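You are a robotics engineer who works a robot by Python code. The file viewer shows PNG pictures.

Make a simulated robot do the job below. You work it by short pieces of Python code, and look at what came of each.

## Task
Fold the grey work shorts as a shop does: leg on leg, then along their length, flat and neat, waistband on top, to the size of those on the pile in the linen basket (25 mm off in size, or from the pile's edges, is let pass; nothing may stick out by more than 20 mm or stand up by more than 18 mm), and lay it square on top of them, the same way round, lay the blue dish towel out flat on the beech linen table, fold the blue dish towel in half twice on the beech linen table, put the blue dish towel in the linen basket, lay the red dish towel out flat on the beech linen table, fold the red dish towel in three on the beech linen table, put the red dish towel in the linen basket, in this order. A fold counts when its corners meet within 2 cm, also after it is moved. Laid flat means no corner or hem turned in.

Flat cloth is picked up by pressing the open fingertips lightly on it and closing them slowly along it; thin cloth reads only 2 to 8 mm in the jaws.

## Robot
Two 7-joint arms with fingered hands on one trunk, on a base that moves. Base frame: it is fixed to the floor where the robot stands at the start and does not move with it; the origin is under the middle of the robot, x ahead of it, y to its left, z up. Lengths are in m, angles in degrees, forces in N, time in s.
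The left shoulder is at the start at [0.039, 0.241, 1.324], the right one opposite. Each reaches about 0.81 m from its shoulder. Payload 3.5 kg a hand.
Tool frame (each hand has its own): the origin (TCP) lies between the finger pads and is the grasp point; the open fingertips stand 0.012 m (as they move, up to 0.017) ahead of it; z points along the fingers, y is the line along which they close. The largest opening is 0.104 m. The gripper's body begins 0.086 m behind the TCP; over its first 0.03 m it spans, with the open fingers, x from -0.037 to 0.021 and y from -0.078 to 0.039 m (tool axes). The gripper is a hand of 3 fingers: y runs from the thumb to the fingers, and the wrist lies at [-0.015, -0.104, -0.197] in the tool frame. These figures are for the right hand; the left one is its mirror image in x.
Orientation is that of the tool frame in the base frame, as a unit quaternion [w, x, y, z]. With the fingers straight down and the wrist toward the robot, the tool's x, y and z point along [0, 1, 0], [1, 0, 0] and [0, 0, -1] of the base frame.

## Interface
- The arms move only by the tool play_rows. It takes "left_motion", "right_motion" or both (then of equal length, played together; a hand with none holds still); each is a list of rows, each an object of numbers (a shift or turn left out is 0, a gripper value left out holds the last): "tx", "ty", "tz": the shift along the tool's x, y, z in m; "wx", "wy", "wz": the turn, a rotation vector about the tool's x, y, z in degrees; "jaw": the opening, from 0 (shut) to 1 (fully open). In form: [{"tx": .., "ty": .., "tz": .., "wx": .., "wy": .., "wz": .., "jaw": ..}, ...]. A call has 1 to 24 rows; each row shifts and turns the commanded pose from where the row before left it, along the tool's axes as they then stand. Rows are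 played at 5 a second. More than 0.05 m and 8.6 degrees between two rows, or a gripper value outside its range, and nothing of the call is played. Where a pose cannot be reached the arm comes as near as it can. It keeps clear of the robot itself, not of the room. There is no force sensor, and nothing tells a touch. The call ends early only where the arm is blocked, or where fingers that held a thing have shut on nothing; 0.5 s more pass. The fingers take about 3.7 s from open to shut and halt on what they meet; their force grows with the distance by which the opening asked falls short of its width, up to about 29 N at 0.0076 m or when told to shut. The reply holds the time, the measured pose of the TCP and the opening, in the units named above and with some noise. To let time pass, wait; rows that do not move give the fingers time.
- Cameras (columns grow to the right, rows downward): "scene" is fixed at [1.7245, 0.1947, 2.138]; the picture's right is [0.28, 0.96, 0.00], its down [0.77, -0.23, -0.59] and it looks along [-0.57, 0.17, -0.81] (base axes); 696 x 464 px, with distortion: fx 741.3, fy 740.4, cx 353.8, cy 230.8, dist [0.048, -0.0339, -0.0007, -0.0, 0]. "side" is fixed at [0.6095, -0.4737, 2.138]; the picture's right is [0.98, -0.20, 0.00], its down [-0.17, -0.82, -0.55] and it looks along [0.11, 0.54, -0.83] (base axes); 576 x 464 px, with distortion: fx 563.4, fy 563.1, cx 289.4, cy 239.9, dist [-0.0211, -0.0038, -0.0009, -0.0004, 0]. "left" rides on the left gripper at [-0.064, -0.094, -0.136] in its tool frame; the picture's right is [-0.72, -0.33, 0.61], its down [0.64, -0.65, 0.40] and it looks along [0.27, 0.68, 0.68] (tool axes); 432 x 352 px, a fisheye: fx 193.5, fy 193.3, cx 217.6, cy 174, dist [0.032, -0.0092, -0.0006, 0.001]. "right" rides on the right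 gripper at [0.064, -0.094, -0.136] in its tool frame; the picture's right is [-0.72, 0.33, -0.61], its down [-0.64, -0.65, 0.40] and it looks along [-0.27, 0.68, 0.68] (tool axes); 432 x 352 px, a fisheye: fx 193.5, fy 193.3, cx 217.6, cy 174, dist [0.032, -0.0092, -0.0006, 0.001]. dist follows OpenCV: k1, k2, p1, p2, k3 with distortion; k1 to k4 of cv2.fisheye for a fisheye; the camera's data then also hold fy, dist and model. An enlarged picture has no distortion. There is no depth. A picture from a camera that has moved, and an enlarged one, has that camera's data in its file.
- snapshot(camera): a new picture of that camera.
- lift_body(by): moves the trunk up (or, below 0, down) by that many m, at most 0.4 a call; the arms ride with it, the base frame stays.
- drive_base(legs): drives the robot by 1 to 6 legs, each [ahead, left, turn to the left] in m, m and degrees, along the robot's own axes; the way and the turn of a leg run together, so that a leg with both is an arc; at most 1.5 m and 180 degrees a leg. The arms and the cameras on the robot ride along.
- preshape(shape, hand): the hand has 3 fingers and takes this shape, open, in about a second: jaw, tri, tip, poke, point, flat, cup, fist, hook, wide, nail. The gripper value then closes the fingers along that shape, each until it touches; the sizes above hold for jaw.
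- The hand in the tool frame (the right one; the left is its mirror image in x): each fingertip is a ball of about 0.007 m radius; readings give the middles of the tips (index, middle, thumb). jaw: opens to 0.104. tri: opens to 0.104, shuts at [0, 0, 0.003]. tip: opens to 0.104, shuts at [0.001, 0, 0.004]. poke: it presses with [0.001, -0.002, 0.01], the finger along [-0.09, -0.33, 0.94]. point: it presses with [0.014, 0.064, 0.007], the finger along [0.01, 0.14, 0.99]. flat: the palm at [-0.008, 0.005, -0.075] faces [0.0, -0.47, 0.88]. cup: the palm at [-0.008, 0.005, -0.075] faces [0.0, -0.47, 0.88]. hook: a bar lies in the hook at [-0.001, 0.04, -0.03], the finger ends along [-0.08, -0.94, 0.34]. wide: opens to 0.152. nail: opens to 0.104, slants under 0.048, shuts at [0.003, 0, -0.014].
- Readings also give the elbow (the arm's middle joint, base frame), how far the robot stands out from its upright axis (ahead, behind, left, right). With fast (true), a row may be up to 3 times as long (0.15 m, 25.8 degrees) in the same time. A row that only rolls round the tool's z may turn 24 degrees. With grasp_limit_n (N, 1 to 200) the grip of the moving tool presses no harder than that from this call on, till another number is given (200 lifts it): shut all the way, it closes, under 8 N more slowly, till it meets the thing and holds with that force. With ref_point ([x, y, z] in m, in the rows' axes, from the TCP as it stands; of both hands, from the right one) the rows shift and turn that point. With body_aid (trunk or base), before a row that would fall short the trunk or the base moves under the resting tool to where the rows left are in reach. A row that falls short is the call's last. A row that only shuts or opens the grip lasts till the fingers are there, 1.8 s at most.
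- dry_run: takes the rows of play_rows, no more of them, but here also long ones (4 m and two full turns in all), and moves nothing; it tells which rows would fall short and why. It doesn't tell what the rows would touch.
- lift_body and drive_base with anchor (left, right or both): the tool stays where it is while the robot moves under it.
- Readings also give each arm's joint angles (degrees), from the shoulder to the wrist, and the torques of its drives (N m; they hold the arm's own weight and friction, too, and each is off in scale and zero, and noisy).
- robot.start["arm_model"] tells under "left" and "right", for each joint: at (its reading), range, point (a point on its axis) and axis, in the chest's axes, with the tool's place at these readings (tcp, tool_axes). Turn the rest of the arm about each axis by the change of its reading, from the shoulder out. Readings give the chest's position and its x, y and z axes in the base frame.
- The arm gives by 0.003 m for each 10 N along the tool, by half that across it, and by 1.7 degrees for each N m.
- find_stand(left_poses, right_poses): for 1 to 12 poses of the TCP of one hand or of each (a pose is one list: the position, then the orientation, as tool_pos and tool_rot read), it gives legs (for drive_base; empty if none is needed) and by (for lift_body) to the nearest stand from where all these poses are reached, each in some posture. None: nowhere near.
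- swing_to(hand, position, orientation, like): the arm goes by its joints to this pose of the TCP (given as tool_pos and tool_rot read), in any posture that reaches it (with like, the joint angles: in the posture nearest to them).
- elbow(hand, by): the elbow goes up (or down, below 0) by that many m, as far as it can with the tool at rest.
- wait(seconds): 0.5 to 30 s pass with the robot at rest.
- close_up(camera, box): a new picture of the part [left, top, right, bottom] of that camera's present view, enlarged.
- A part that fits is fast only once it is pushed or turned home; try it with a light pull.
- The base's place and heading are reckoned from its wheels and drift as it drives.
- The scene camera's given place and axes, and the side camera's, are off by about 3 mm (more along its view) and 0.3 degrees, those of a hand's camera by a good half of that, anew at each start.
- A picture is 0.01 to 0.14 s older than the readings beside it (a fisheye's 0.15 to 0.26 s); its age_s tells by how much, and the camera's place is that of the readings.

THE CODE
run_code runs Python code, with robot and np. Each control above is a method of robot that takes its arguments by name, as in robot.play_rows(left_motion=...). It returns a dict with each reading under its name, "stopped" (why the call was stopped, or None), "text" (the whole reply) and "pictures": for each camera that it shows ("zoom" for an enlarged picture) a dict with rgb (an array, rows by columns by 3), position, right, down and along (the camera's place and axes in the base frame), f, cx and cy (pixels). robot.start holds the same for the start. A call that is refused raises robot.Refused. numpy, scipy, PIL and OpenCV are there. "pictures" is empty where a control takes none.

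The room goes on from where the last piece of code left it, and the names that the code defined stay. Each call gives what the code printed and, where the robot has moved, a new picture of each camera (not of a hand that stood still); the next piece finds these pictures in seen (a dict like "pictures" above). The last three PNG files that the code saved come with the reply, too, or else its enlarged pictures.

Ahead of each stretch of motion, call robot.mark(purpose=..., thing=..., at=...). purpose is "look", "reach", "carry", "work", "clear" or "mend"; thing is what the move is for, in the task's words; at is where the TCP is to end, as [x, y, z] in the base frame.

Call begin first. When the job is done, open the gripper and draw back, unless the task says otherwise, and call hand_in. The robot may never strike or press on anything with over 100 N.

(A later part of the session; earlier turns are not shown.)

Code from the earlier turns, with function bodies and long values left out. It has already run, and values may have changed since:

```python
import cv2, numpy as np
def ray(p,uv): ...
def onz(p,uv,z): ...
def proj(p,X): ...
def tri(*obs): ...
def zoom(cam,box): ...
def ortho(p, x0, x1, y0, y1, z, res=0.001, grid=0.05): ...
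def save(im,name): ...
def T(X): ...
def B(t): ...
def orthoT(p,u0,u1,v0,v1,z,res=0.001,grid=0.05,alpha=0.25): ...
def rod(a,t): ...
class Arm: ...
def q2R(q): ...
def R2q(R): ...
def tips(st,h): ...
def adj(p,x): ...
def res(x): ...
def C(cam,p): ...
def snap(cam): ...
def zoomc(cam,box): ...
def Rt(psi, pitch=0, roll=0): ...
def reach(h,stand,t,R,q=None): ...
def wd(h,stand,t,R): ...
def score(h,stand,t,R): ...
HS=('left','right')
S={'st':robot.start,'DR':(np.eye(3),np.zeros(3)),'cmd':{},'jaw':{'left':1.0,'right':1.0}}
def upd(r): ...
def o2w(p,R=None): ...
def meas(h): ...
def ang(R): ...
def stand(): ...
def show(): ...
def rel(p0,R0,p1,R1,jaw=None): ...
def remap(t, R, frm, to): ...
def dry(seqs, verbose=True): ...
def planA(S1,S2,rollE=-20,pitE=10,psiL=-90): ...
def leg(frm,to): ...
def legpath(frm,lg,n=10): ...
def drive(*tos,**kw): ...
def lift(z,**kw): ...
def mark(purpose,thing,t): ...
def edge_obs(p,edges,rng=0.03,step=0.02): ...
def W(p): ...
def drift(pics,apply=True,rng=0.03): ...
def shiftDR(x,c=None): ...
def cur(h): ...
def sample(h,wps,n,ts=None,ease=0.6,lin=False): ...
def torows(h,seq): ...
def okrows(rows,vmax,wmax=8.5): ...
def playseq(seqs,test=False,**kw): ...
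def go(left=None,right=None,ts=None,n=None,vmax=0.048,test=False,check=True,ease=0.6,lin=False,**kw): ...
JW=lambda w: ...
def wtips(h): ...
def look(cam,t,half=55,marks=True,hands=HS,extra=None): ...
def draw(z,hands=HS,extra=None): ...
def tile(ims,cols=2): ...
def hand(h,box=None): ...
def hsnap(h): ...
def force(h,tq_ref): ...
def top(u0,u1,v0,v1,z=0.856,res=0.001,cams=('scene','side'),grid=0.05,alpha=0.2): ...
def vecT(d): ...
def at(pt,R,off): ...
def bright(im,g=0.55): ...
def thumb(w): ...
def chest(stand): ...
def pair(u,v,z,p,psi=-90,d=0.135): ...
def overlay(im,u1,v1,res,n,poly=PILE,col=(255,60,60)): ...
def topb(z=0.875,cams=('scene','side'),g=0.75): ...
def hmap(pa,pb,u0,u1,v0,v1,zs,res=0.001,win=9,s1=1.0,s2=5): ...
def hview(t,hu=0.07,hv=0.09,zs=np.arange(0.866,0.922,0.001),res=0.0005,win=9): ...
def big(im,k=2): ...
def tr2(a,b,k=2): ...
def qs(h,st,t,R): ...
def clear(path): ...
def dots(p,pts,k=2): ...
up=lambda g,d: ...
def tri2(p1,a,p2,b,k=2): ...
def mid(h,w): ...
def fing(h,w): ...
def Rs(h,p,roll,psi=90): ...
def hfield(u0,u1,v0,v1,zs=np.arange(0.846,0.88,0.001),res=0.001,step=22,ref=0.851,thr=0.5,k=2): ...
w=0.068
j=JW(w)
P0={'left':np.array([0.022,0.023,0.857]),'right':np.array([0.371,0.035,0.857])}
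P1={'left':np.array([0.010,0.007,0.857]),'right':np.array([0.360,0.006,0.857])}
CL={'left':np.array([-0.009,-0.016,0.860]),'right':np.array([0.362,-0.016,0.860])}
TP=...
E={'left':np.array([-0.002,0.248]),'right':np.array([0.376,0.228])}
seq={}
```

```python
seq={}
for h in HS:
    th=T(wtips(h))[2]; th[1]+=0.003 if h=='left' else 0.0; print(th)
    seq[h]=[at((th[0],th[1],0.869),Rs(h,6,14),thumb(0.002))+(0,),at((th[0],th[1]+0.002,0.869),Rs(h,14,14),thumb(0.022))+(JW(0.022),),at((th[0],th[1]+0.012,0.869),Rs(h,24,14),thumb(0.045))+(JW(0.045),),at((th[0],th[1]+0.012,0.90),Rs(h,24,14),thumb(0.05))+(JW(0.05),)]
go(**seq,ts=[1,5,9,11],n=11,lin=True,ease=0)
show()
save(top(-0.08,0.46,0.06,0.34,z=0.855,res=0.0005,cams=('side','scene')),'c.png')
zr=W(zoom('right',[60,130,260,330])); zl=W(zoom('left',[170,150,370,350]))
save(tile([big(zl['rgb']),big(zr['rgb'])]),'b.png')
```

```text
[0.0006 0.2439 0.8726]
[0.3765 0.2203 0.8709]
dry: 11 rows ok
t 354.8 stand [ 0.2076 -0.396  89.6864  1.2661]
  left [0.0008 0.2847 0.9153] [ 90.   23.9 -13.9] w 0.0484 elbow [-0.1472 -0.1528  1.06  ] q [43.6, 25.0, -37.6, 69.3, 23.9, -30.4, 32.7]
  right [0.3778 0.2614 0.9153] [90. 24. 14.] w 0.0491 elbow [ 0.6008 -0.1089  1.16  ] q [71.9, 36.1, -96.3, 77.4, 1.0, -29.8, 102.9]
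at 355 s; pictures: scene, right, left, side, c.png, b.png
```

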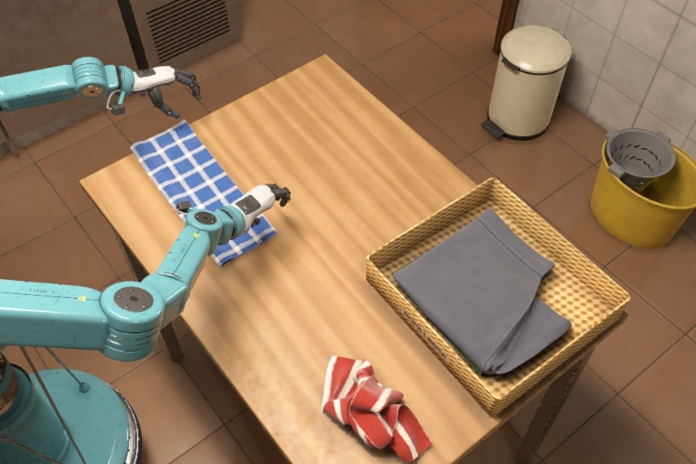

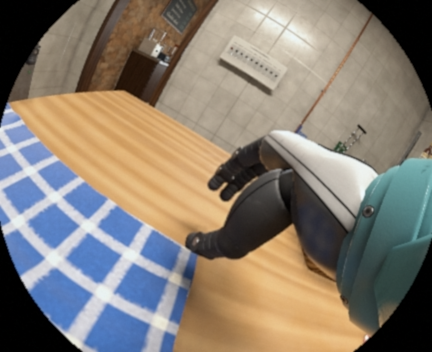

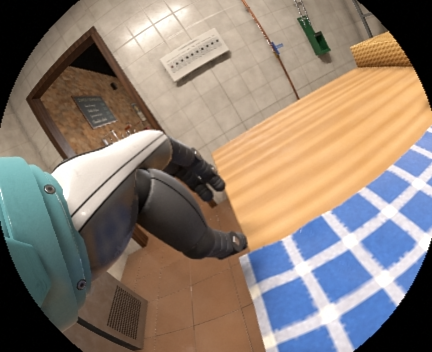

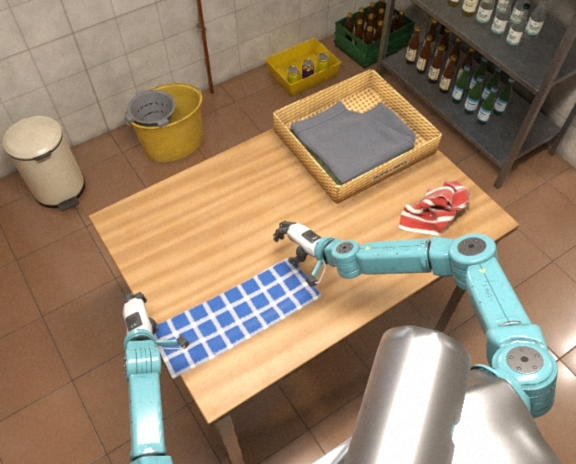

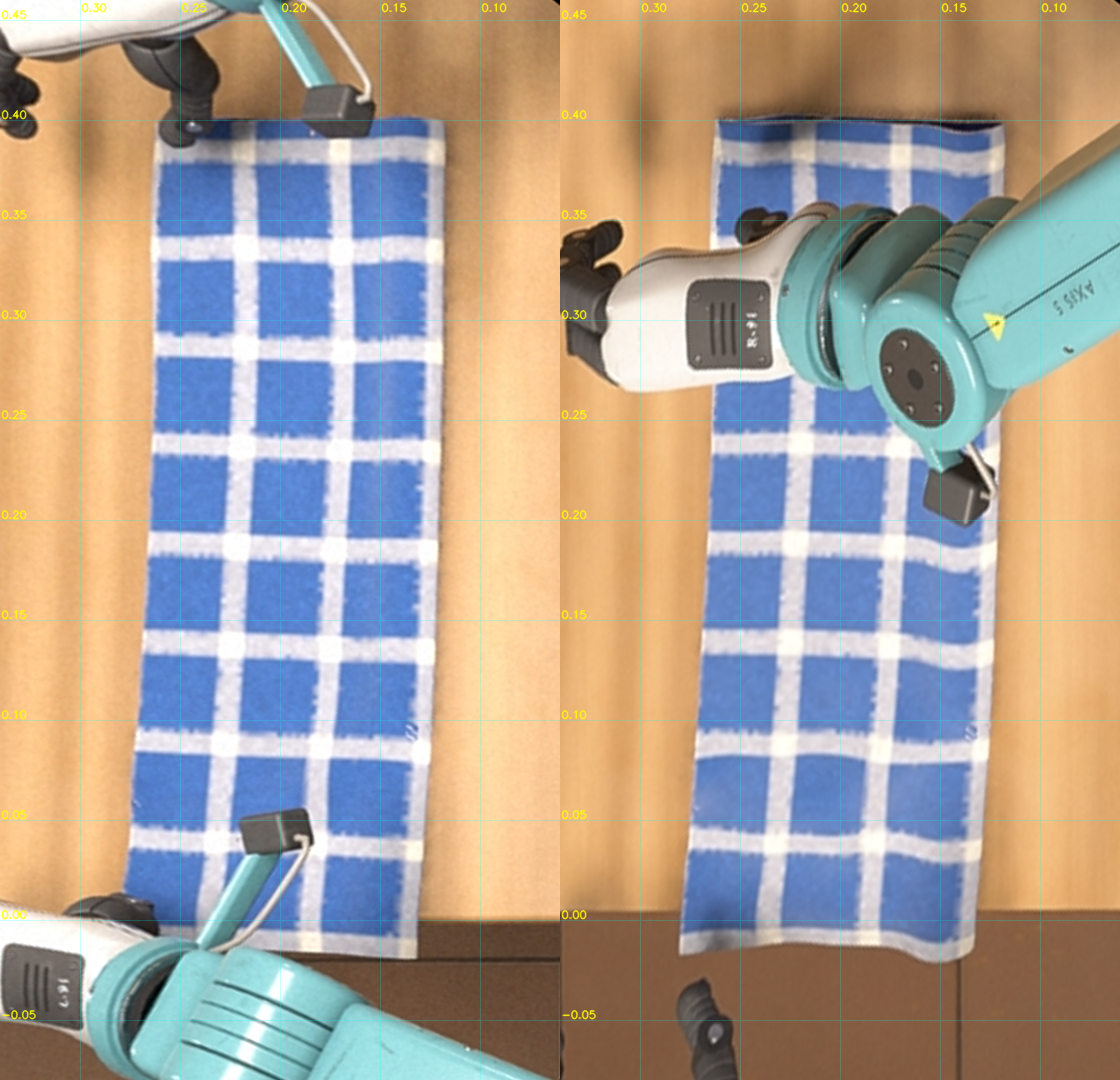

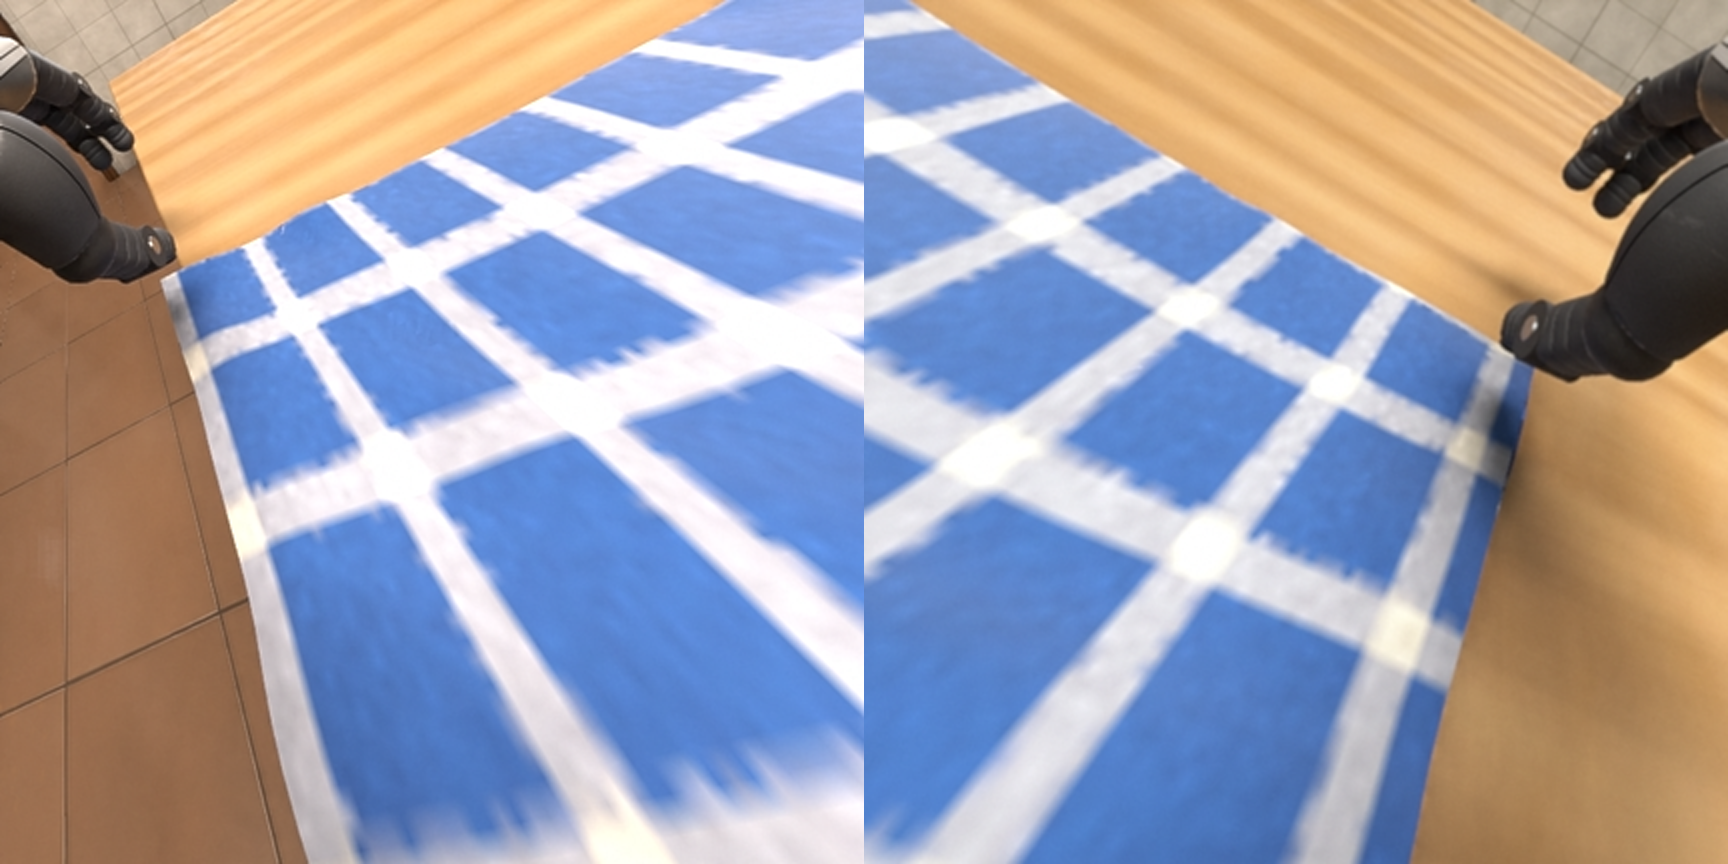

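```python
F=(0.20,-0.28,90,1.266); now=stand()
RE=Rt(0,48,30)
pre=((-0.06,0.24,0.852),RE); hov=((0.50,0.14,0.94),Rt(135,0,0))
Ls=[pre,((-0.012,0.24,0.838),RE),((0.0,0.24,0.87),RE),((0.08,0.238,0.97),Rt(0,36,28)),((0.19,0.235,1.02),Rt(0,22,25)),((0.37,0.228,0.878),Rt(0,4,15))]
print([qs('left',F,*g) for g in Ls]); print(qs('right',F,*hov))
r=dry({'left':[(F,)+g for g in Ls],'right':[(F,)+hov]*6},verbose=False); print(r['text'].split('\n')[0])
L=remap(*pre,F,now); R_=remap(*hov,F,now); print(L[0],R_[0])
```

```text
[([51, 37, -90, 29, 15, 80, 26], 0.0002, 0.576), ([50, 36, -89, 37, 16, 72, 23], 0.0001, 0.568), ([53, 43, -91, 54, 18, 62, 22], 0.0, 0.543), ([92, 48, -127, 92, 45, 32, 8], 0.0, 0.444), ([54, 33, -56, 101, 76, -42, -46], 0.0, 0.413), ([56, -11, -61, 51, 56, -49, -49], 0.0, 0.548)]
([16, 64, -19, 115, 73, -58, -16], 0.0, 0.359)
every row is in reach
[-0.0496  0.1254  0.8521] [0.5098 0.0223 0.9401]
at 355 s; pictures: scene, side
```

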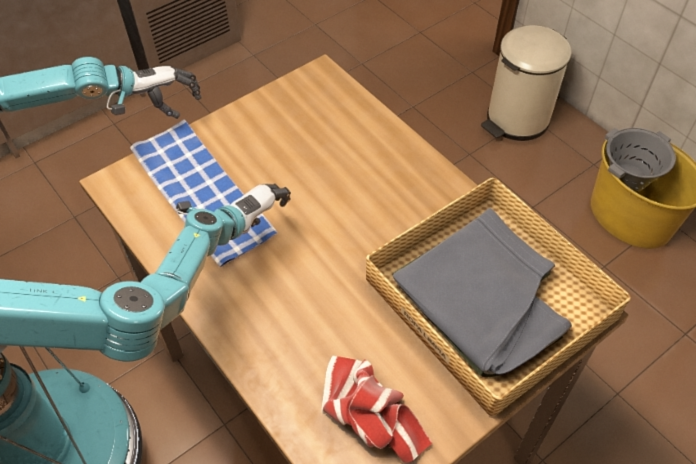

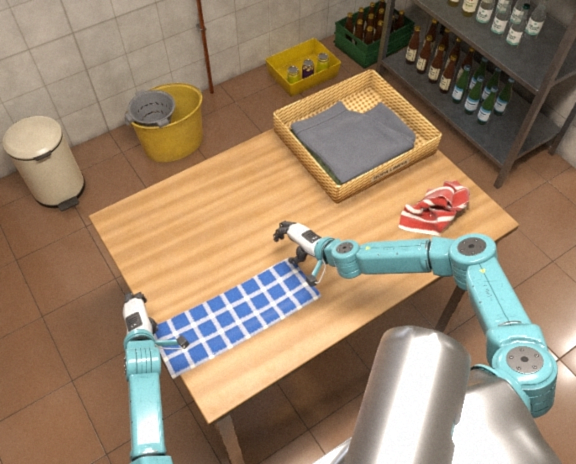

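```python
F=(0.19,-0.282,78,1.266); now=stand()
pre=((-0.06,0.24,0.905),Rt(3,44,30)); hov=((0.50,0.14,0.94),Rt(125,0,0))
L=remap(*pre,F,now); R_=remap(*hov,F,now); print(L[0],R_[0],clear([F[:3]]))
mark('reach','blue dish towel',(-0.005,0.24,0.865))
S['cmd']={}
go(left=[L+(JW(0.05),)],right=[R_+(JW(0.03),)])
drive(F[:3])
x=drift([hsnap('left'),hsnap('right')]); show()
save(tile([look('side',(-0.03,0.22,0.88),45),look('scene',(-0.03,0.22,0.88),50),look('side',(0.47,0.16,0.9),45),look('scene',(0.47,0.16,0.9),50)]),'a.png')
save(big(W(zoom('left',[160,120,360,320]))['rgb']),'b.png')
```

```text
[-0.143   0.0645  0.9051] [0.4256 0.08   0.9401] [([0.11, 0.03, -11.69], np.float64(0.279), np.float64(-0.28), np.float64(0.19))]
dry: 10 rows ok
drift [-0.0091 -0.0051] -1.2156582808559941 n 91 inl [(0.0, 26), (0.9955, 0), (-0.003, 38), (0.6935, 0)]
t 358.7 stand [ 0.1778 -0.289  76.8708  1.2658]
  left [-0.0592  0.2392  0.9045] [ 2.  44.1 29.9] w 0.0491 elbow [-0.294  -0.0543  1.152 ] q [33.9, 69.0, -71.0, 74.4, 19.4, 55.5, 18.7]
  right [0.4997 0.1286 0.94  ] [123.8  -0.2   0.2] w 0.0312 elbow [ 0.6716 -0.13    1.326 ] q [117.3, 45.7, -147.7, 106.3, 85.1, -10.2, 13.7]
at 359 s; pictures: scene, right, left, side, a.png, b.png
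```

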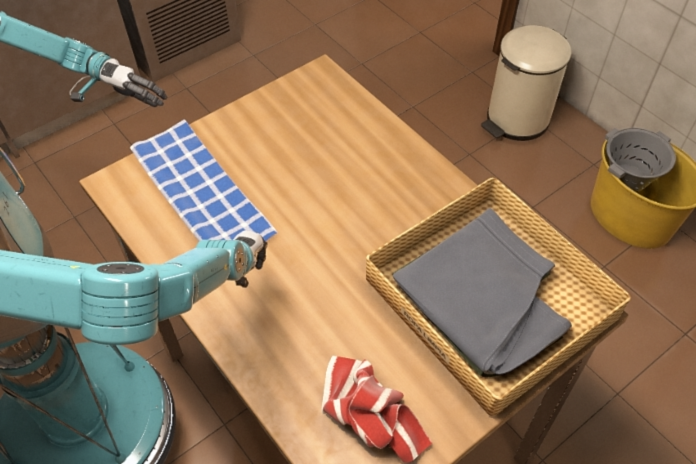

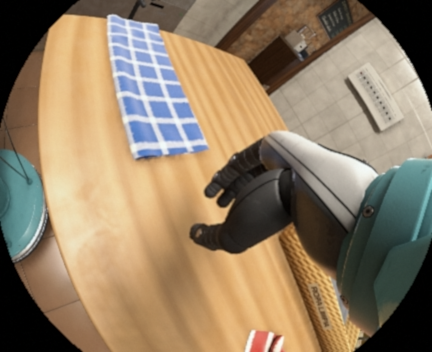

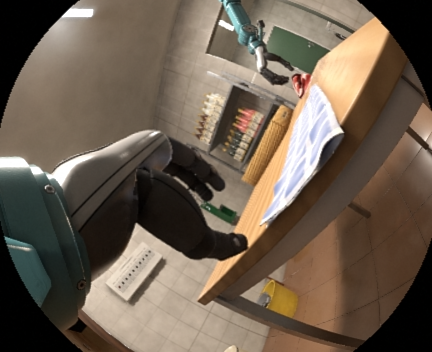

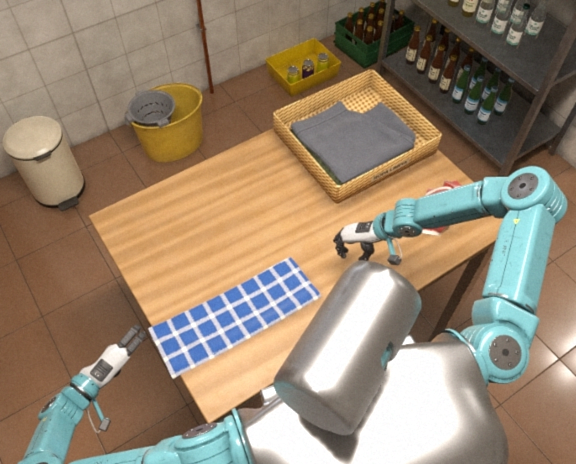

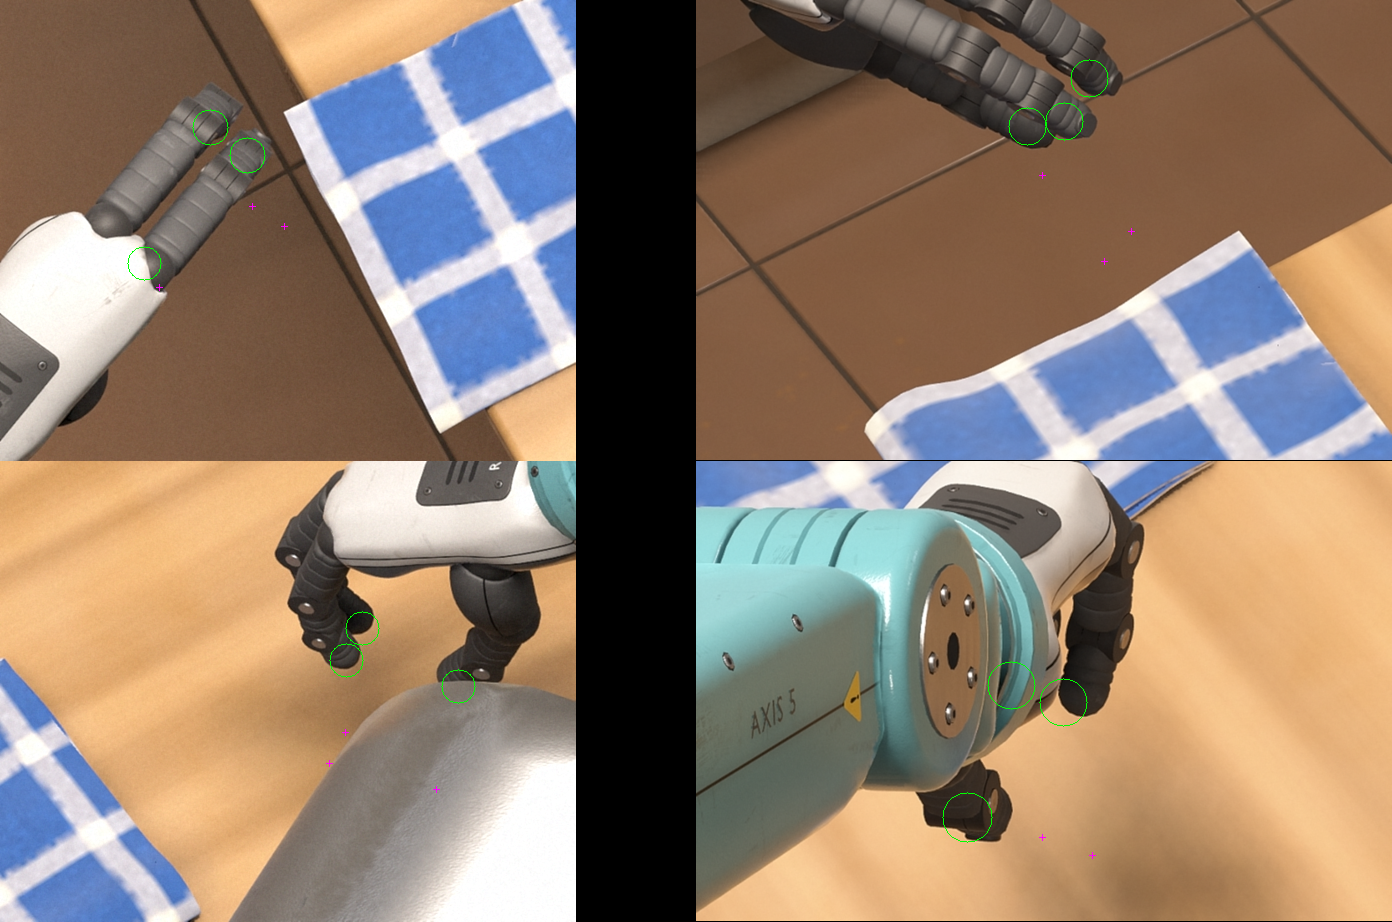

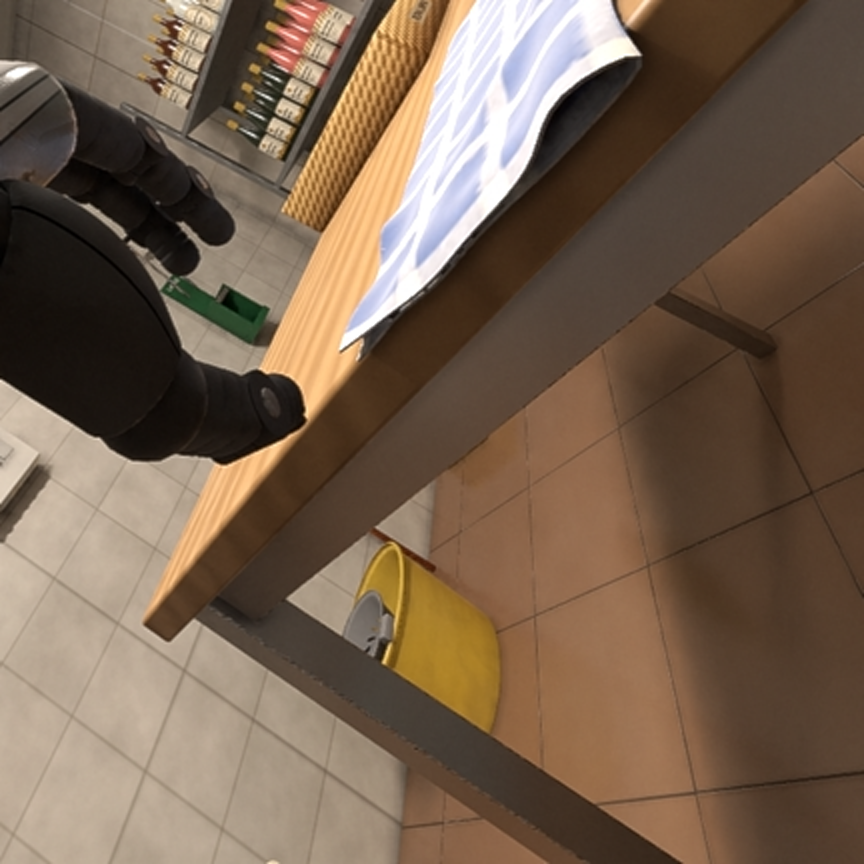

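```python
shiftDR(np.array([0.001,0.005,0])); S['cmd']={}
RE=Rt(0,48,30); v=0.238
P=[((-0.05,v,0.835),0.052),((-0.0145,v,0.828),0.05),((-0.0125,v,0.851),0.028),((-0.006,v,0.862),0.012),((-0.004,v,0.863),0.003)]
L=[at(p,RE,thumb(w))+(JW(w) if w>0.004 else 0,) for p,w in P]; L.append(L[-1])
go(left=L,ts=[3,6,10,14,16,18],n=18,lin=True,ease=0,grasp_limit_n=12)
show()
save(tile([big(W(zoom('left',[170,130,310,270]))['rgb']),cv2.resize(look('side',(0.0,0.23,0.86),32,marks=False),(864,696))]),'b.png')
```

```text
dry: 18 rows ok
t 362.7 stand [ 0.1787 -0.2836 76.8708  1.2659]
  left [0.0002 0.2366 0.8716] [ 0.2 48.1 29.7] w 0.0 elbow [-0.2632 -0.0377  1.111 ] q [32.1, 59.2, -70.2, 70.1, 18.8, 55.8, 15.9]
  right [0.5005 0.1333 0.9406] [123.8  -0.2   0.2] w 0.0312 elbow [ 0.6726 -0.125   1.326 ] q [117.3, 45.7, -147.7, 106.3, 85.1, -10.2, 13.7]
at 363 s; pictures: scene, left, side, b.png
```

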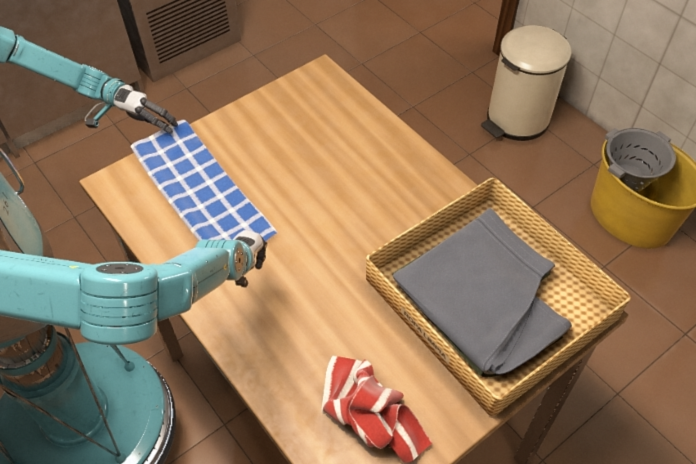

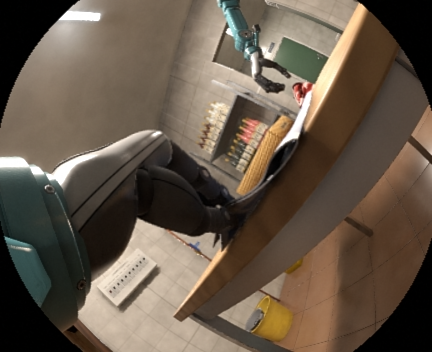

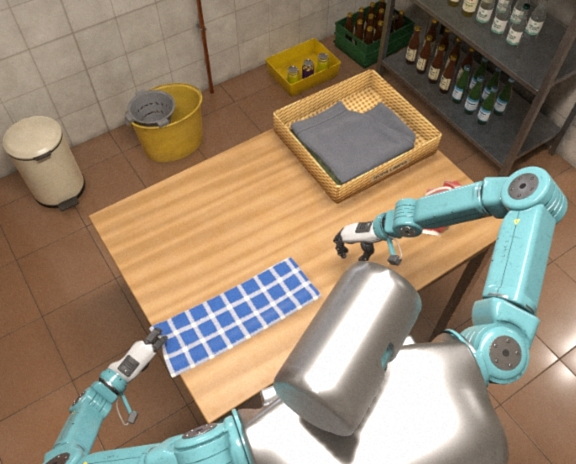

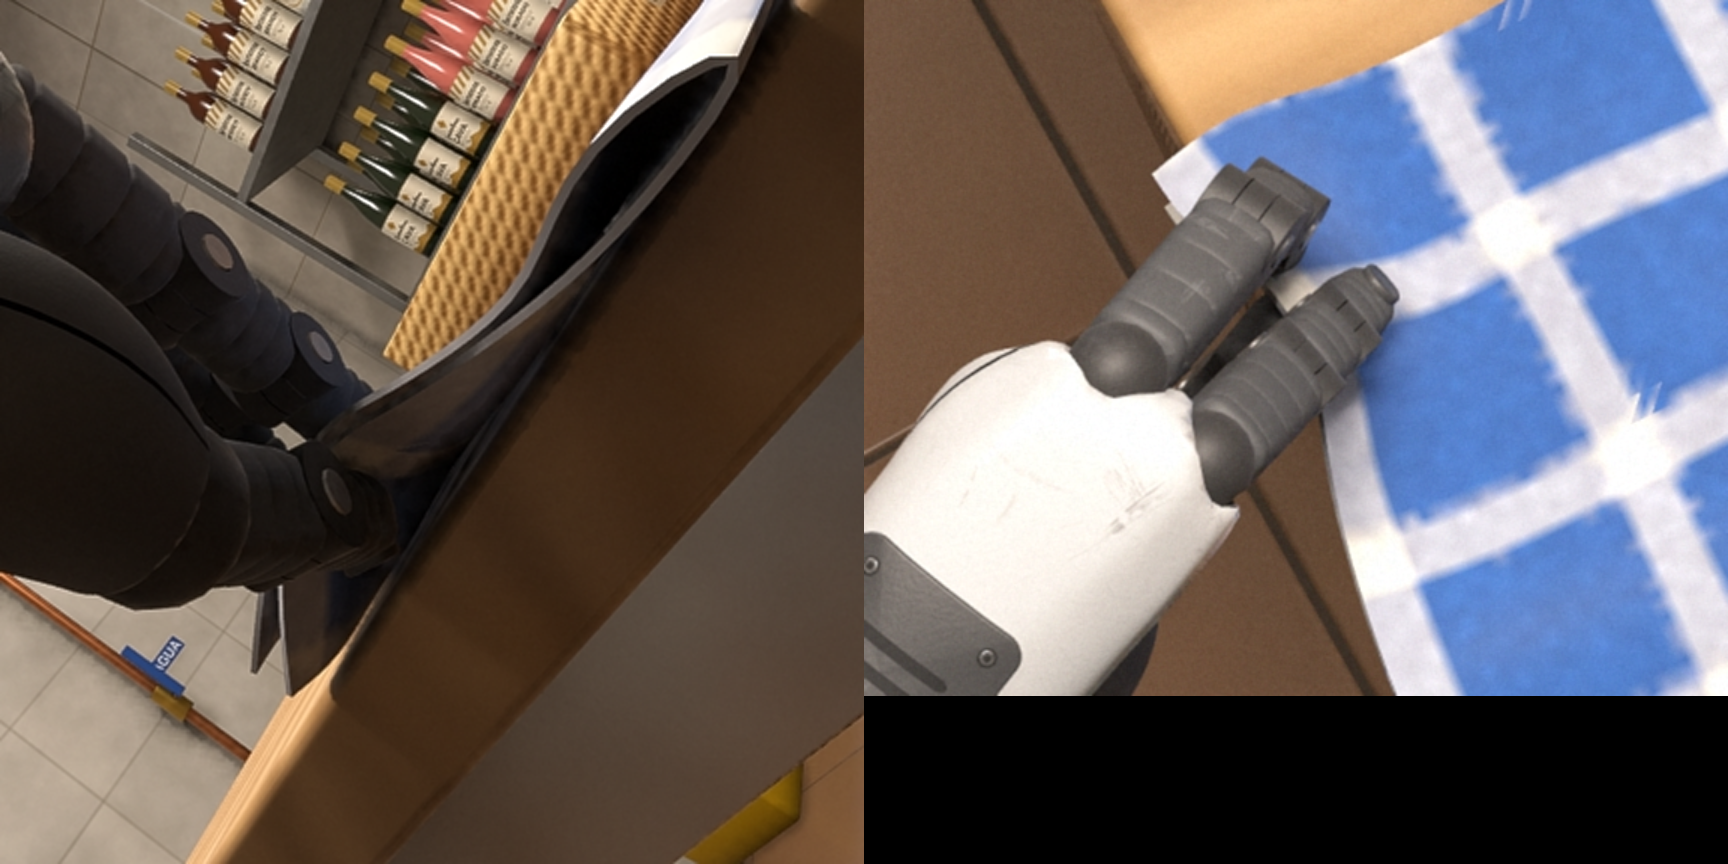

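```python
mark('work','blue dish towel',(0.378,0.221,0.88))
go(left=[((0.05,0.235,0.945),Rt(0,40,29),0),((0.15,0.23,1.015),Rt(-1,28,26),0),((0.25,0.226,1.0),Rt(-2,16,22),0)],ts=[4,9,13],n=13)
show()
save(big(look('side',(0.25,0.2,0.92),75,marks=False)),'a.png')
zr=W(zoom('right',[60,0,240,190])); save(big(zr['rgb']),'b.png')
```

```text
dry: 13 rows ok
t 366.2 stand [ 0.1787 -0.2836 76.8708  1.2658]
  left [0.2503 0.2254 1.0005] [-2.1 16.3 22.1] w 0.0 elbow [-0.1338  0.1072  1.3   ] q [106.5, 34.4, -127.5, 106.3, 7.7, -8.5, 63.5]
  right [0.5004 0.1333 0.9407] [123.8  -0.2   0.2] w 0.0312 elbow [ 0.6726 -0.125   1.326 ] q [117.3, 45.7, -147.7, 106.3, 85.1, -10.2, 13.7]
at 367 s; pictures: scene, left, side, a.png, b.png
```

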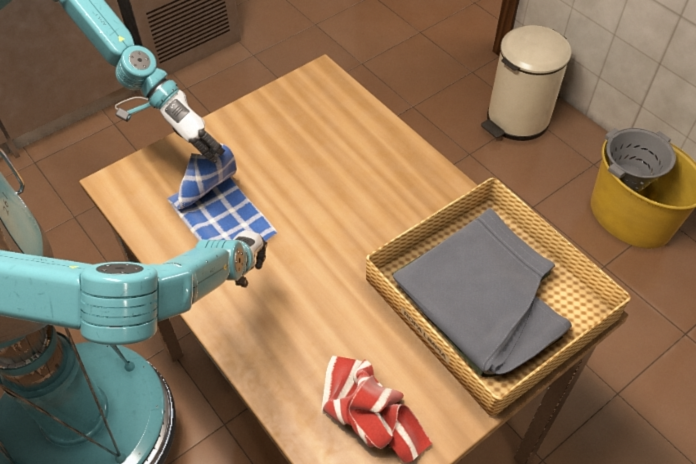

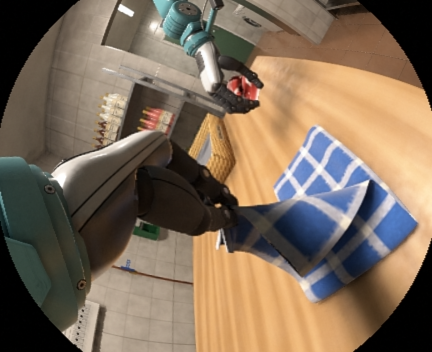

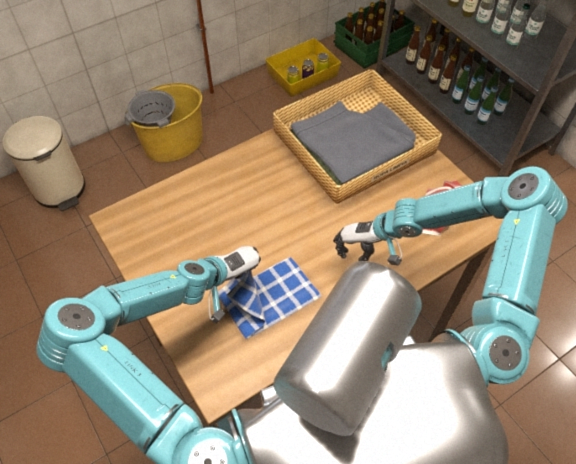

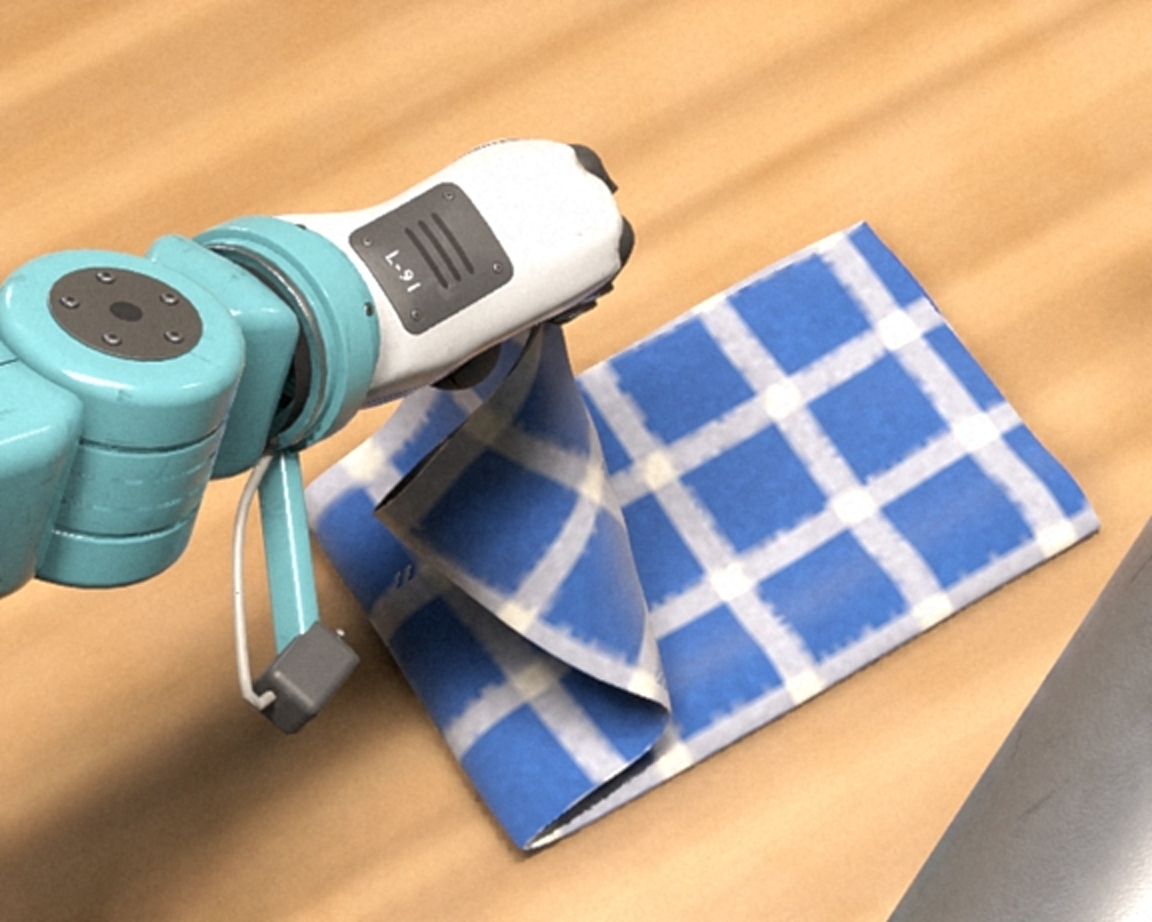

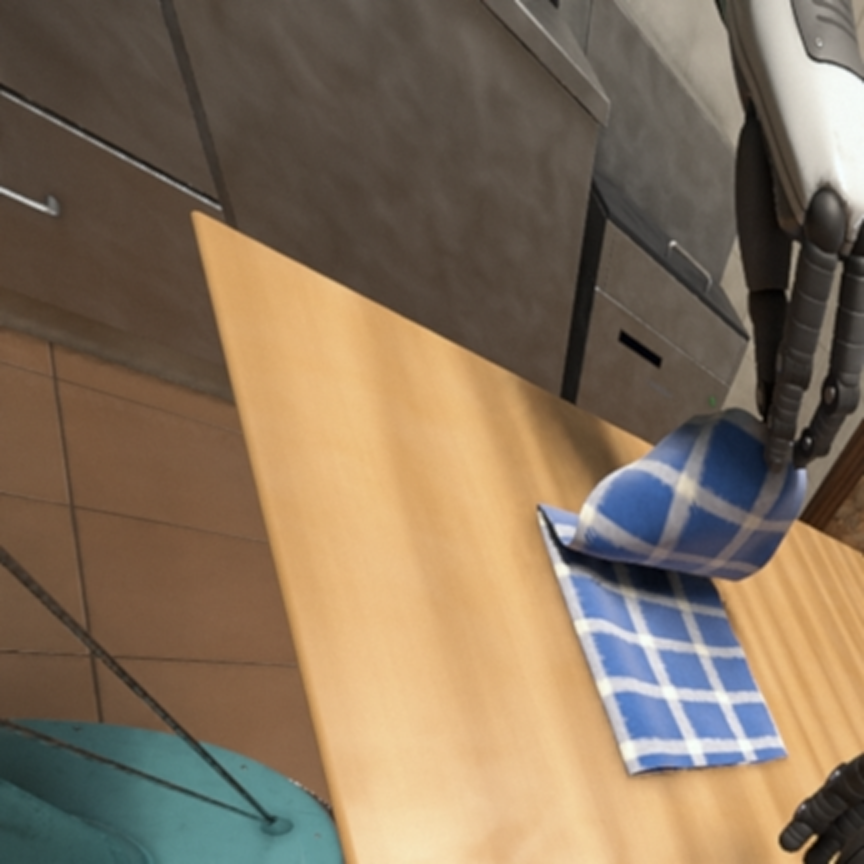

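```python
go(left=[((0.285,0.228,1.003),Rt(20,4,14),0),((0.312,0.228,0.992),Rt(40,-10,4),0)],n=8)
show()
save(big(look('side',(0.28,0.19,0.92),75,marks=False)),'a.png')
zr=W(zoom('right',[90,0,240,180])); save(big(zr['rgb']),'b.png')
```

```text
dry: 8 rows ok
t 368.9 stand [ 0.1787 -0.2836 76.8708  1.2653]
  left [0.312  0.2278 0.9927] [ 40.1 -10.1   3.9] w 0.0 elbow [0.0311 0.1015 1.345 ] q [114.1, 2.2, -130.3, 81.3, 95.0, -36.3, 41.9]
  right [0.5006 0.1335 0.9405] [123.8  -0.2   0.2] w 0.0312 elbow [ 0.6726 -0.125   1.326 ] q [117.5, 45.8, -147.7, 106.4, 85.2, -10.2, 13.6]
at 370 s; pictures: scene, left, side, a.png, b.png
```

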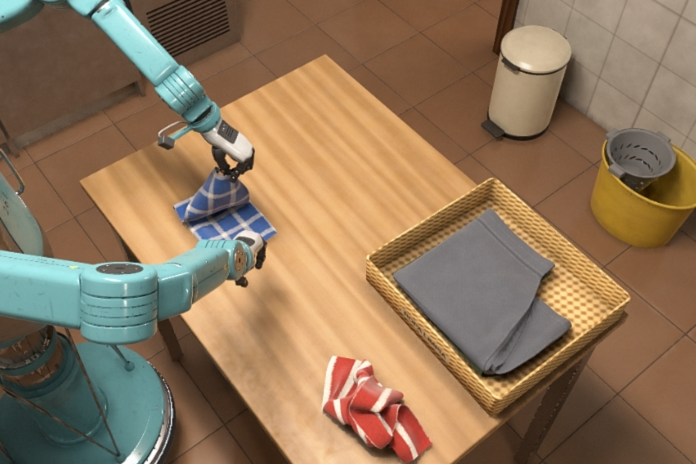

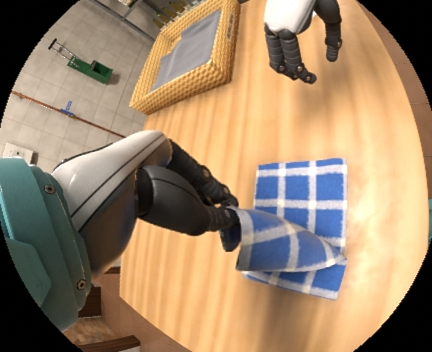

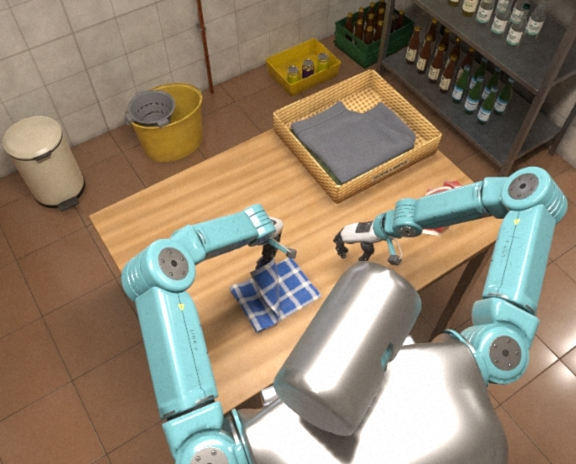

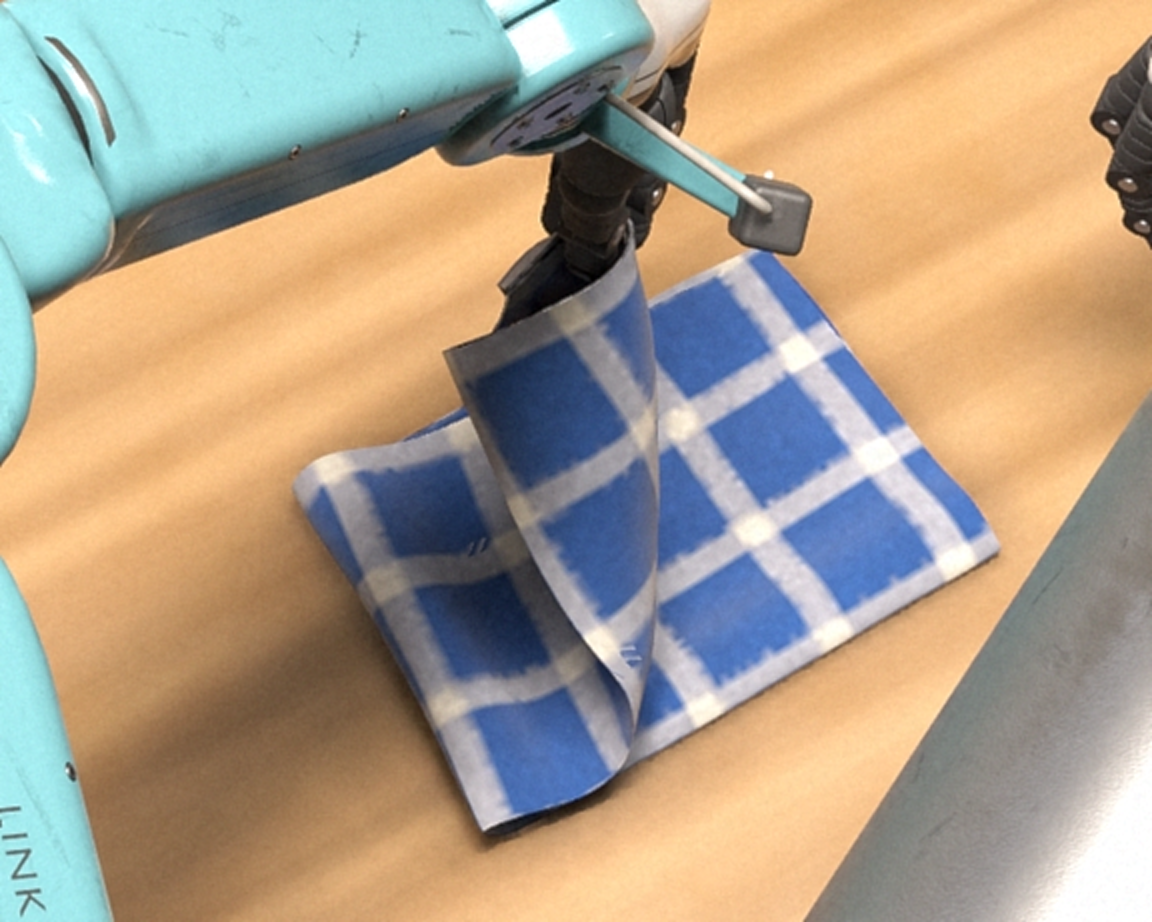

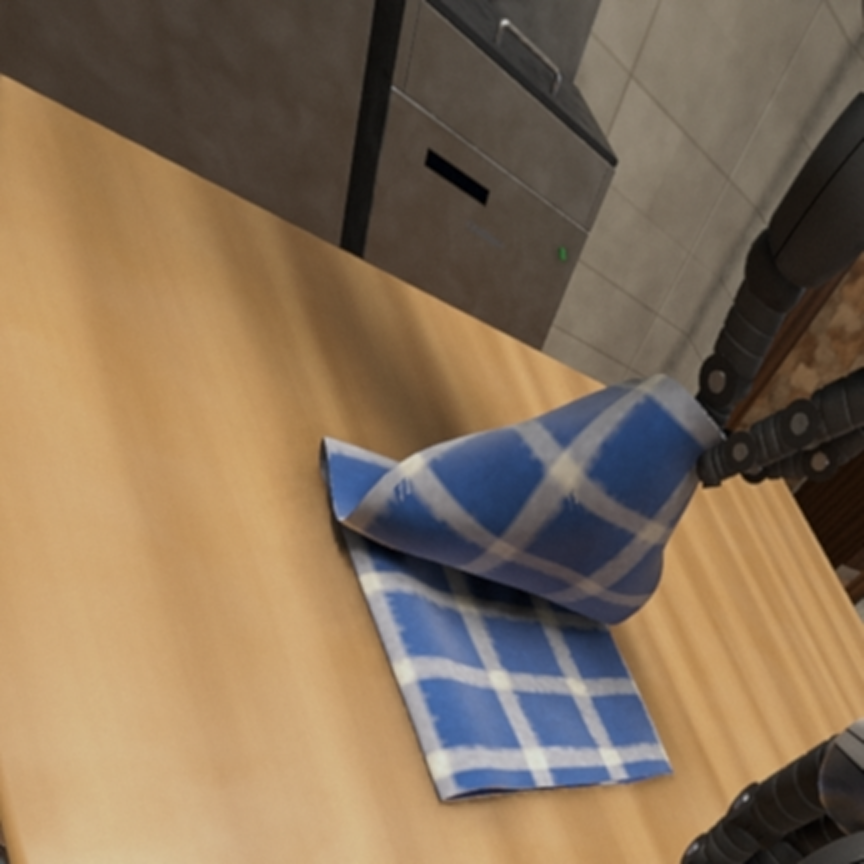

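```python
pb=S['zside']
print(T(onz(pb,(998/2,550/2),0.853)),T(onz(pb,(770/2,252/2),0.853)))
go(left=[((0.35,0.224,0.94),Rt(28,-8,4),0),((0.374,0.221,0.885),Rt(15,-5,4),0)],n=8)
show()
save(big(look('side',(0.30,0.19,0.88),65,marks=False)),'a.png')
zr=W(zoom('right',[100,50,240,190])); save(big(zr['rgb']),'b.png')
save(top(0.14,0.46,0.06,0.32,z=0.857,res=0.0004,cams=('side','scene')),'c.png')
```

```text
[0.399 0.118 0.853] [0.4001 0.2578 0.853 ]
dry: 8 rows ok
t 372.0 stand [ 0.1787 -0.2836 76.8708  1.266 ]
  left [0.3744 0.2209 0.8854] [15.  -5.   4.1] w 0.0 elbow [0.0535 0.0997 1.203 ] q [85.1, -1.2, -112.3, 58.1, 89.1, -34.2, -0.3]
  right [0.5005 0.1333 0.9407] [123.8  -0.2   0.2] w 0.0312 elbow [ 0.6726 -0.125   1.326 ] q [117.3, 45.7, -147.7, 106.3, 85.1, -10.2, 13.7]
at 372 s; pictures: scene, left, side, a.png, b.png, c.png
```

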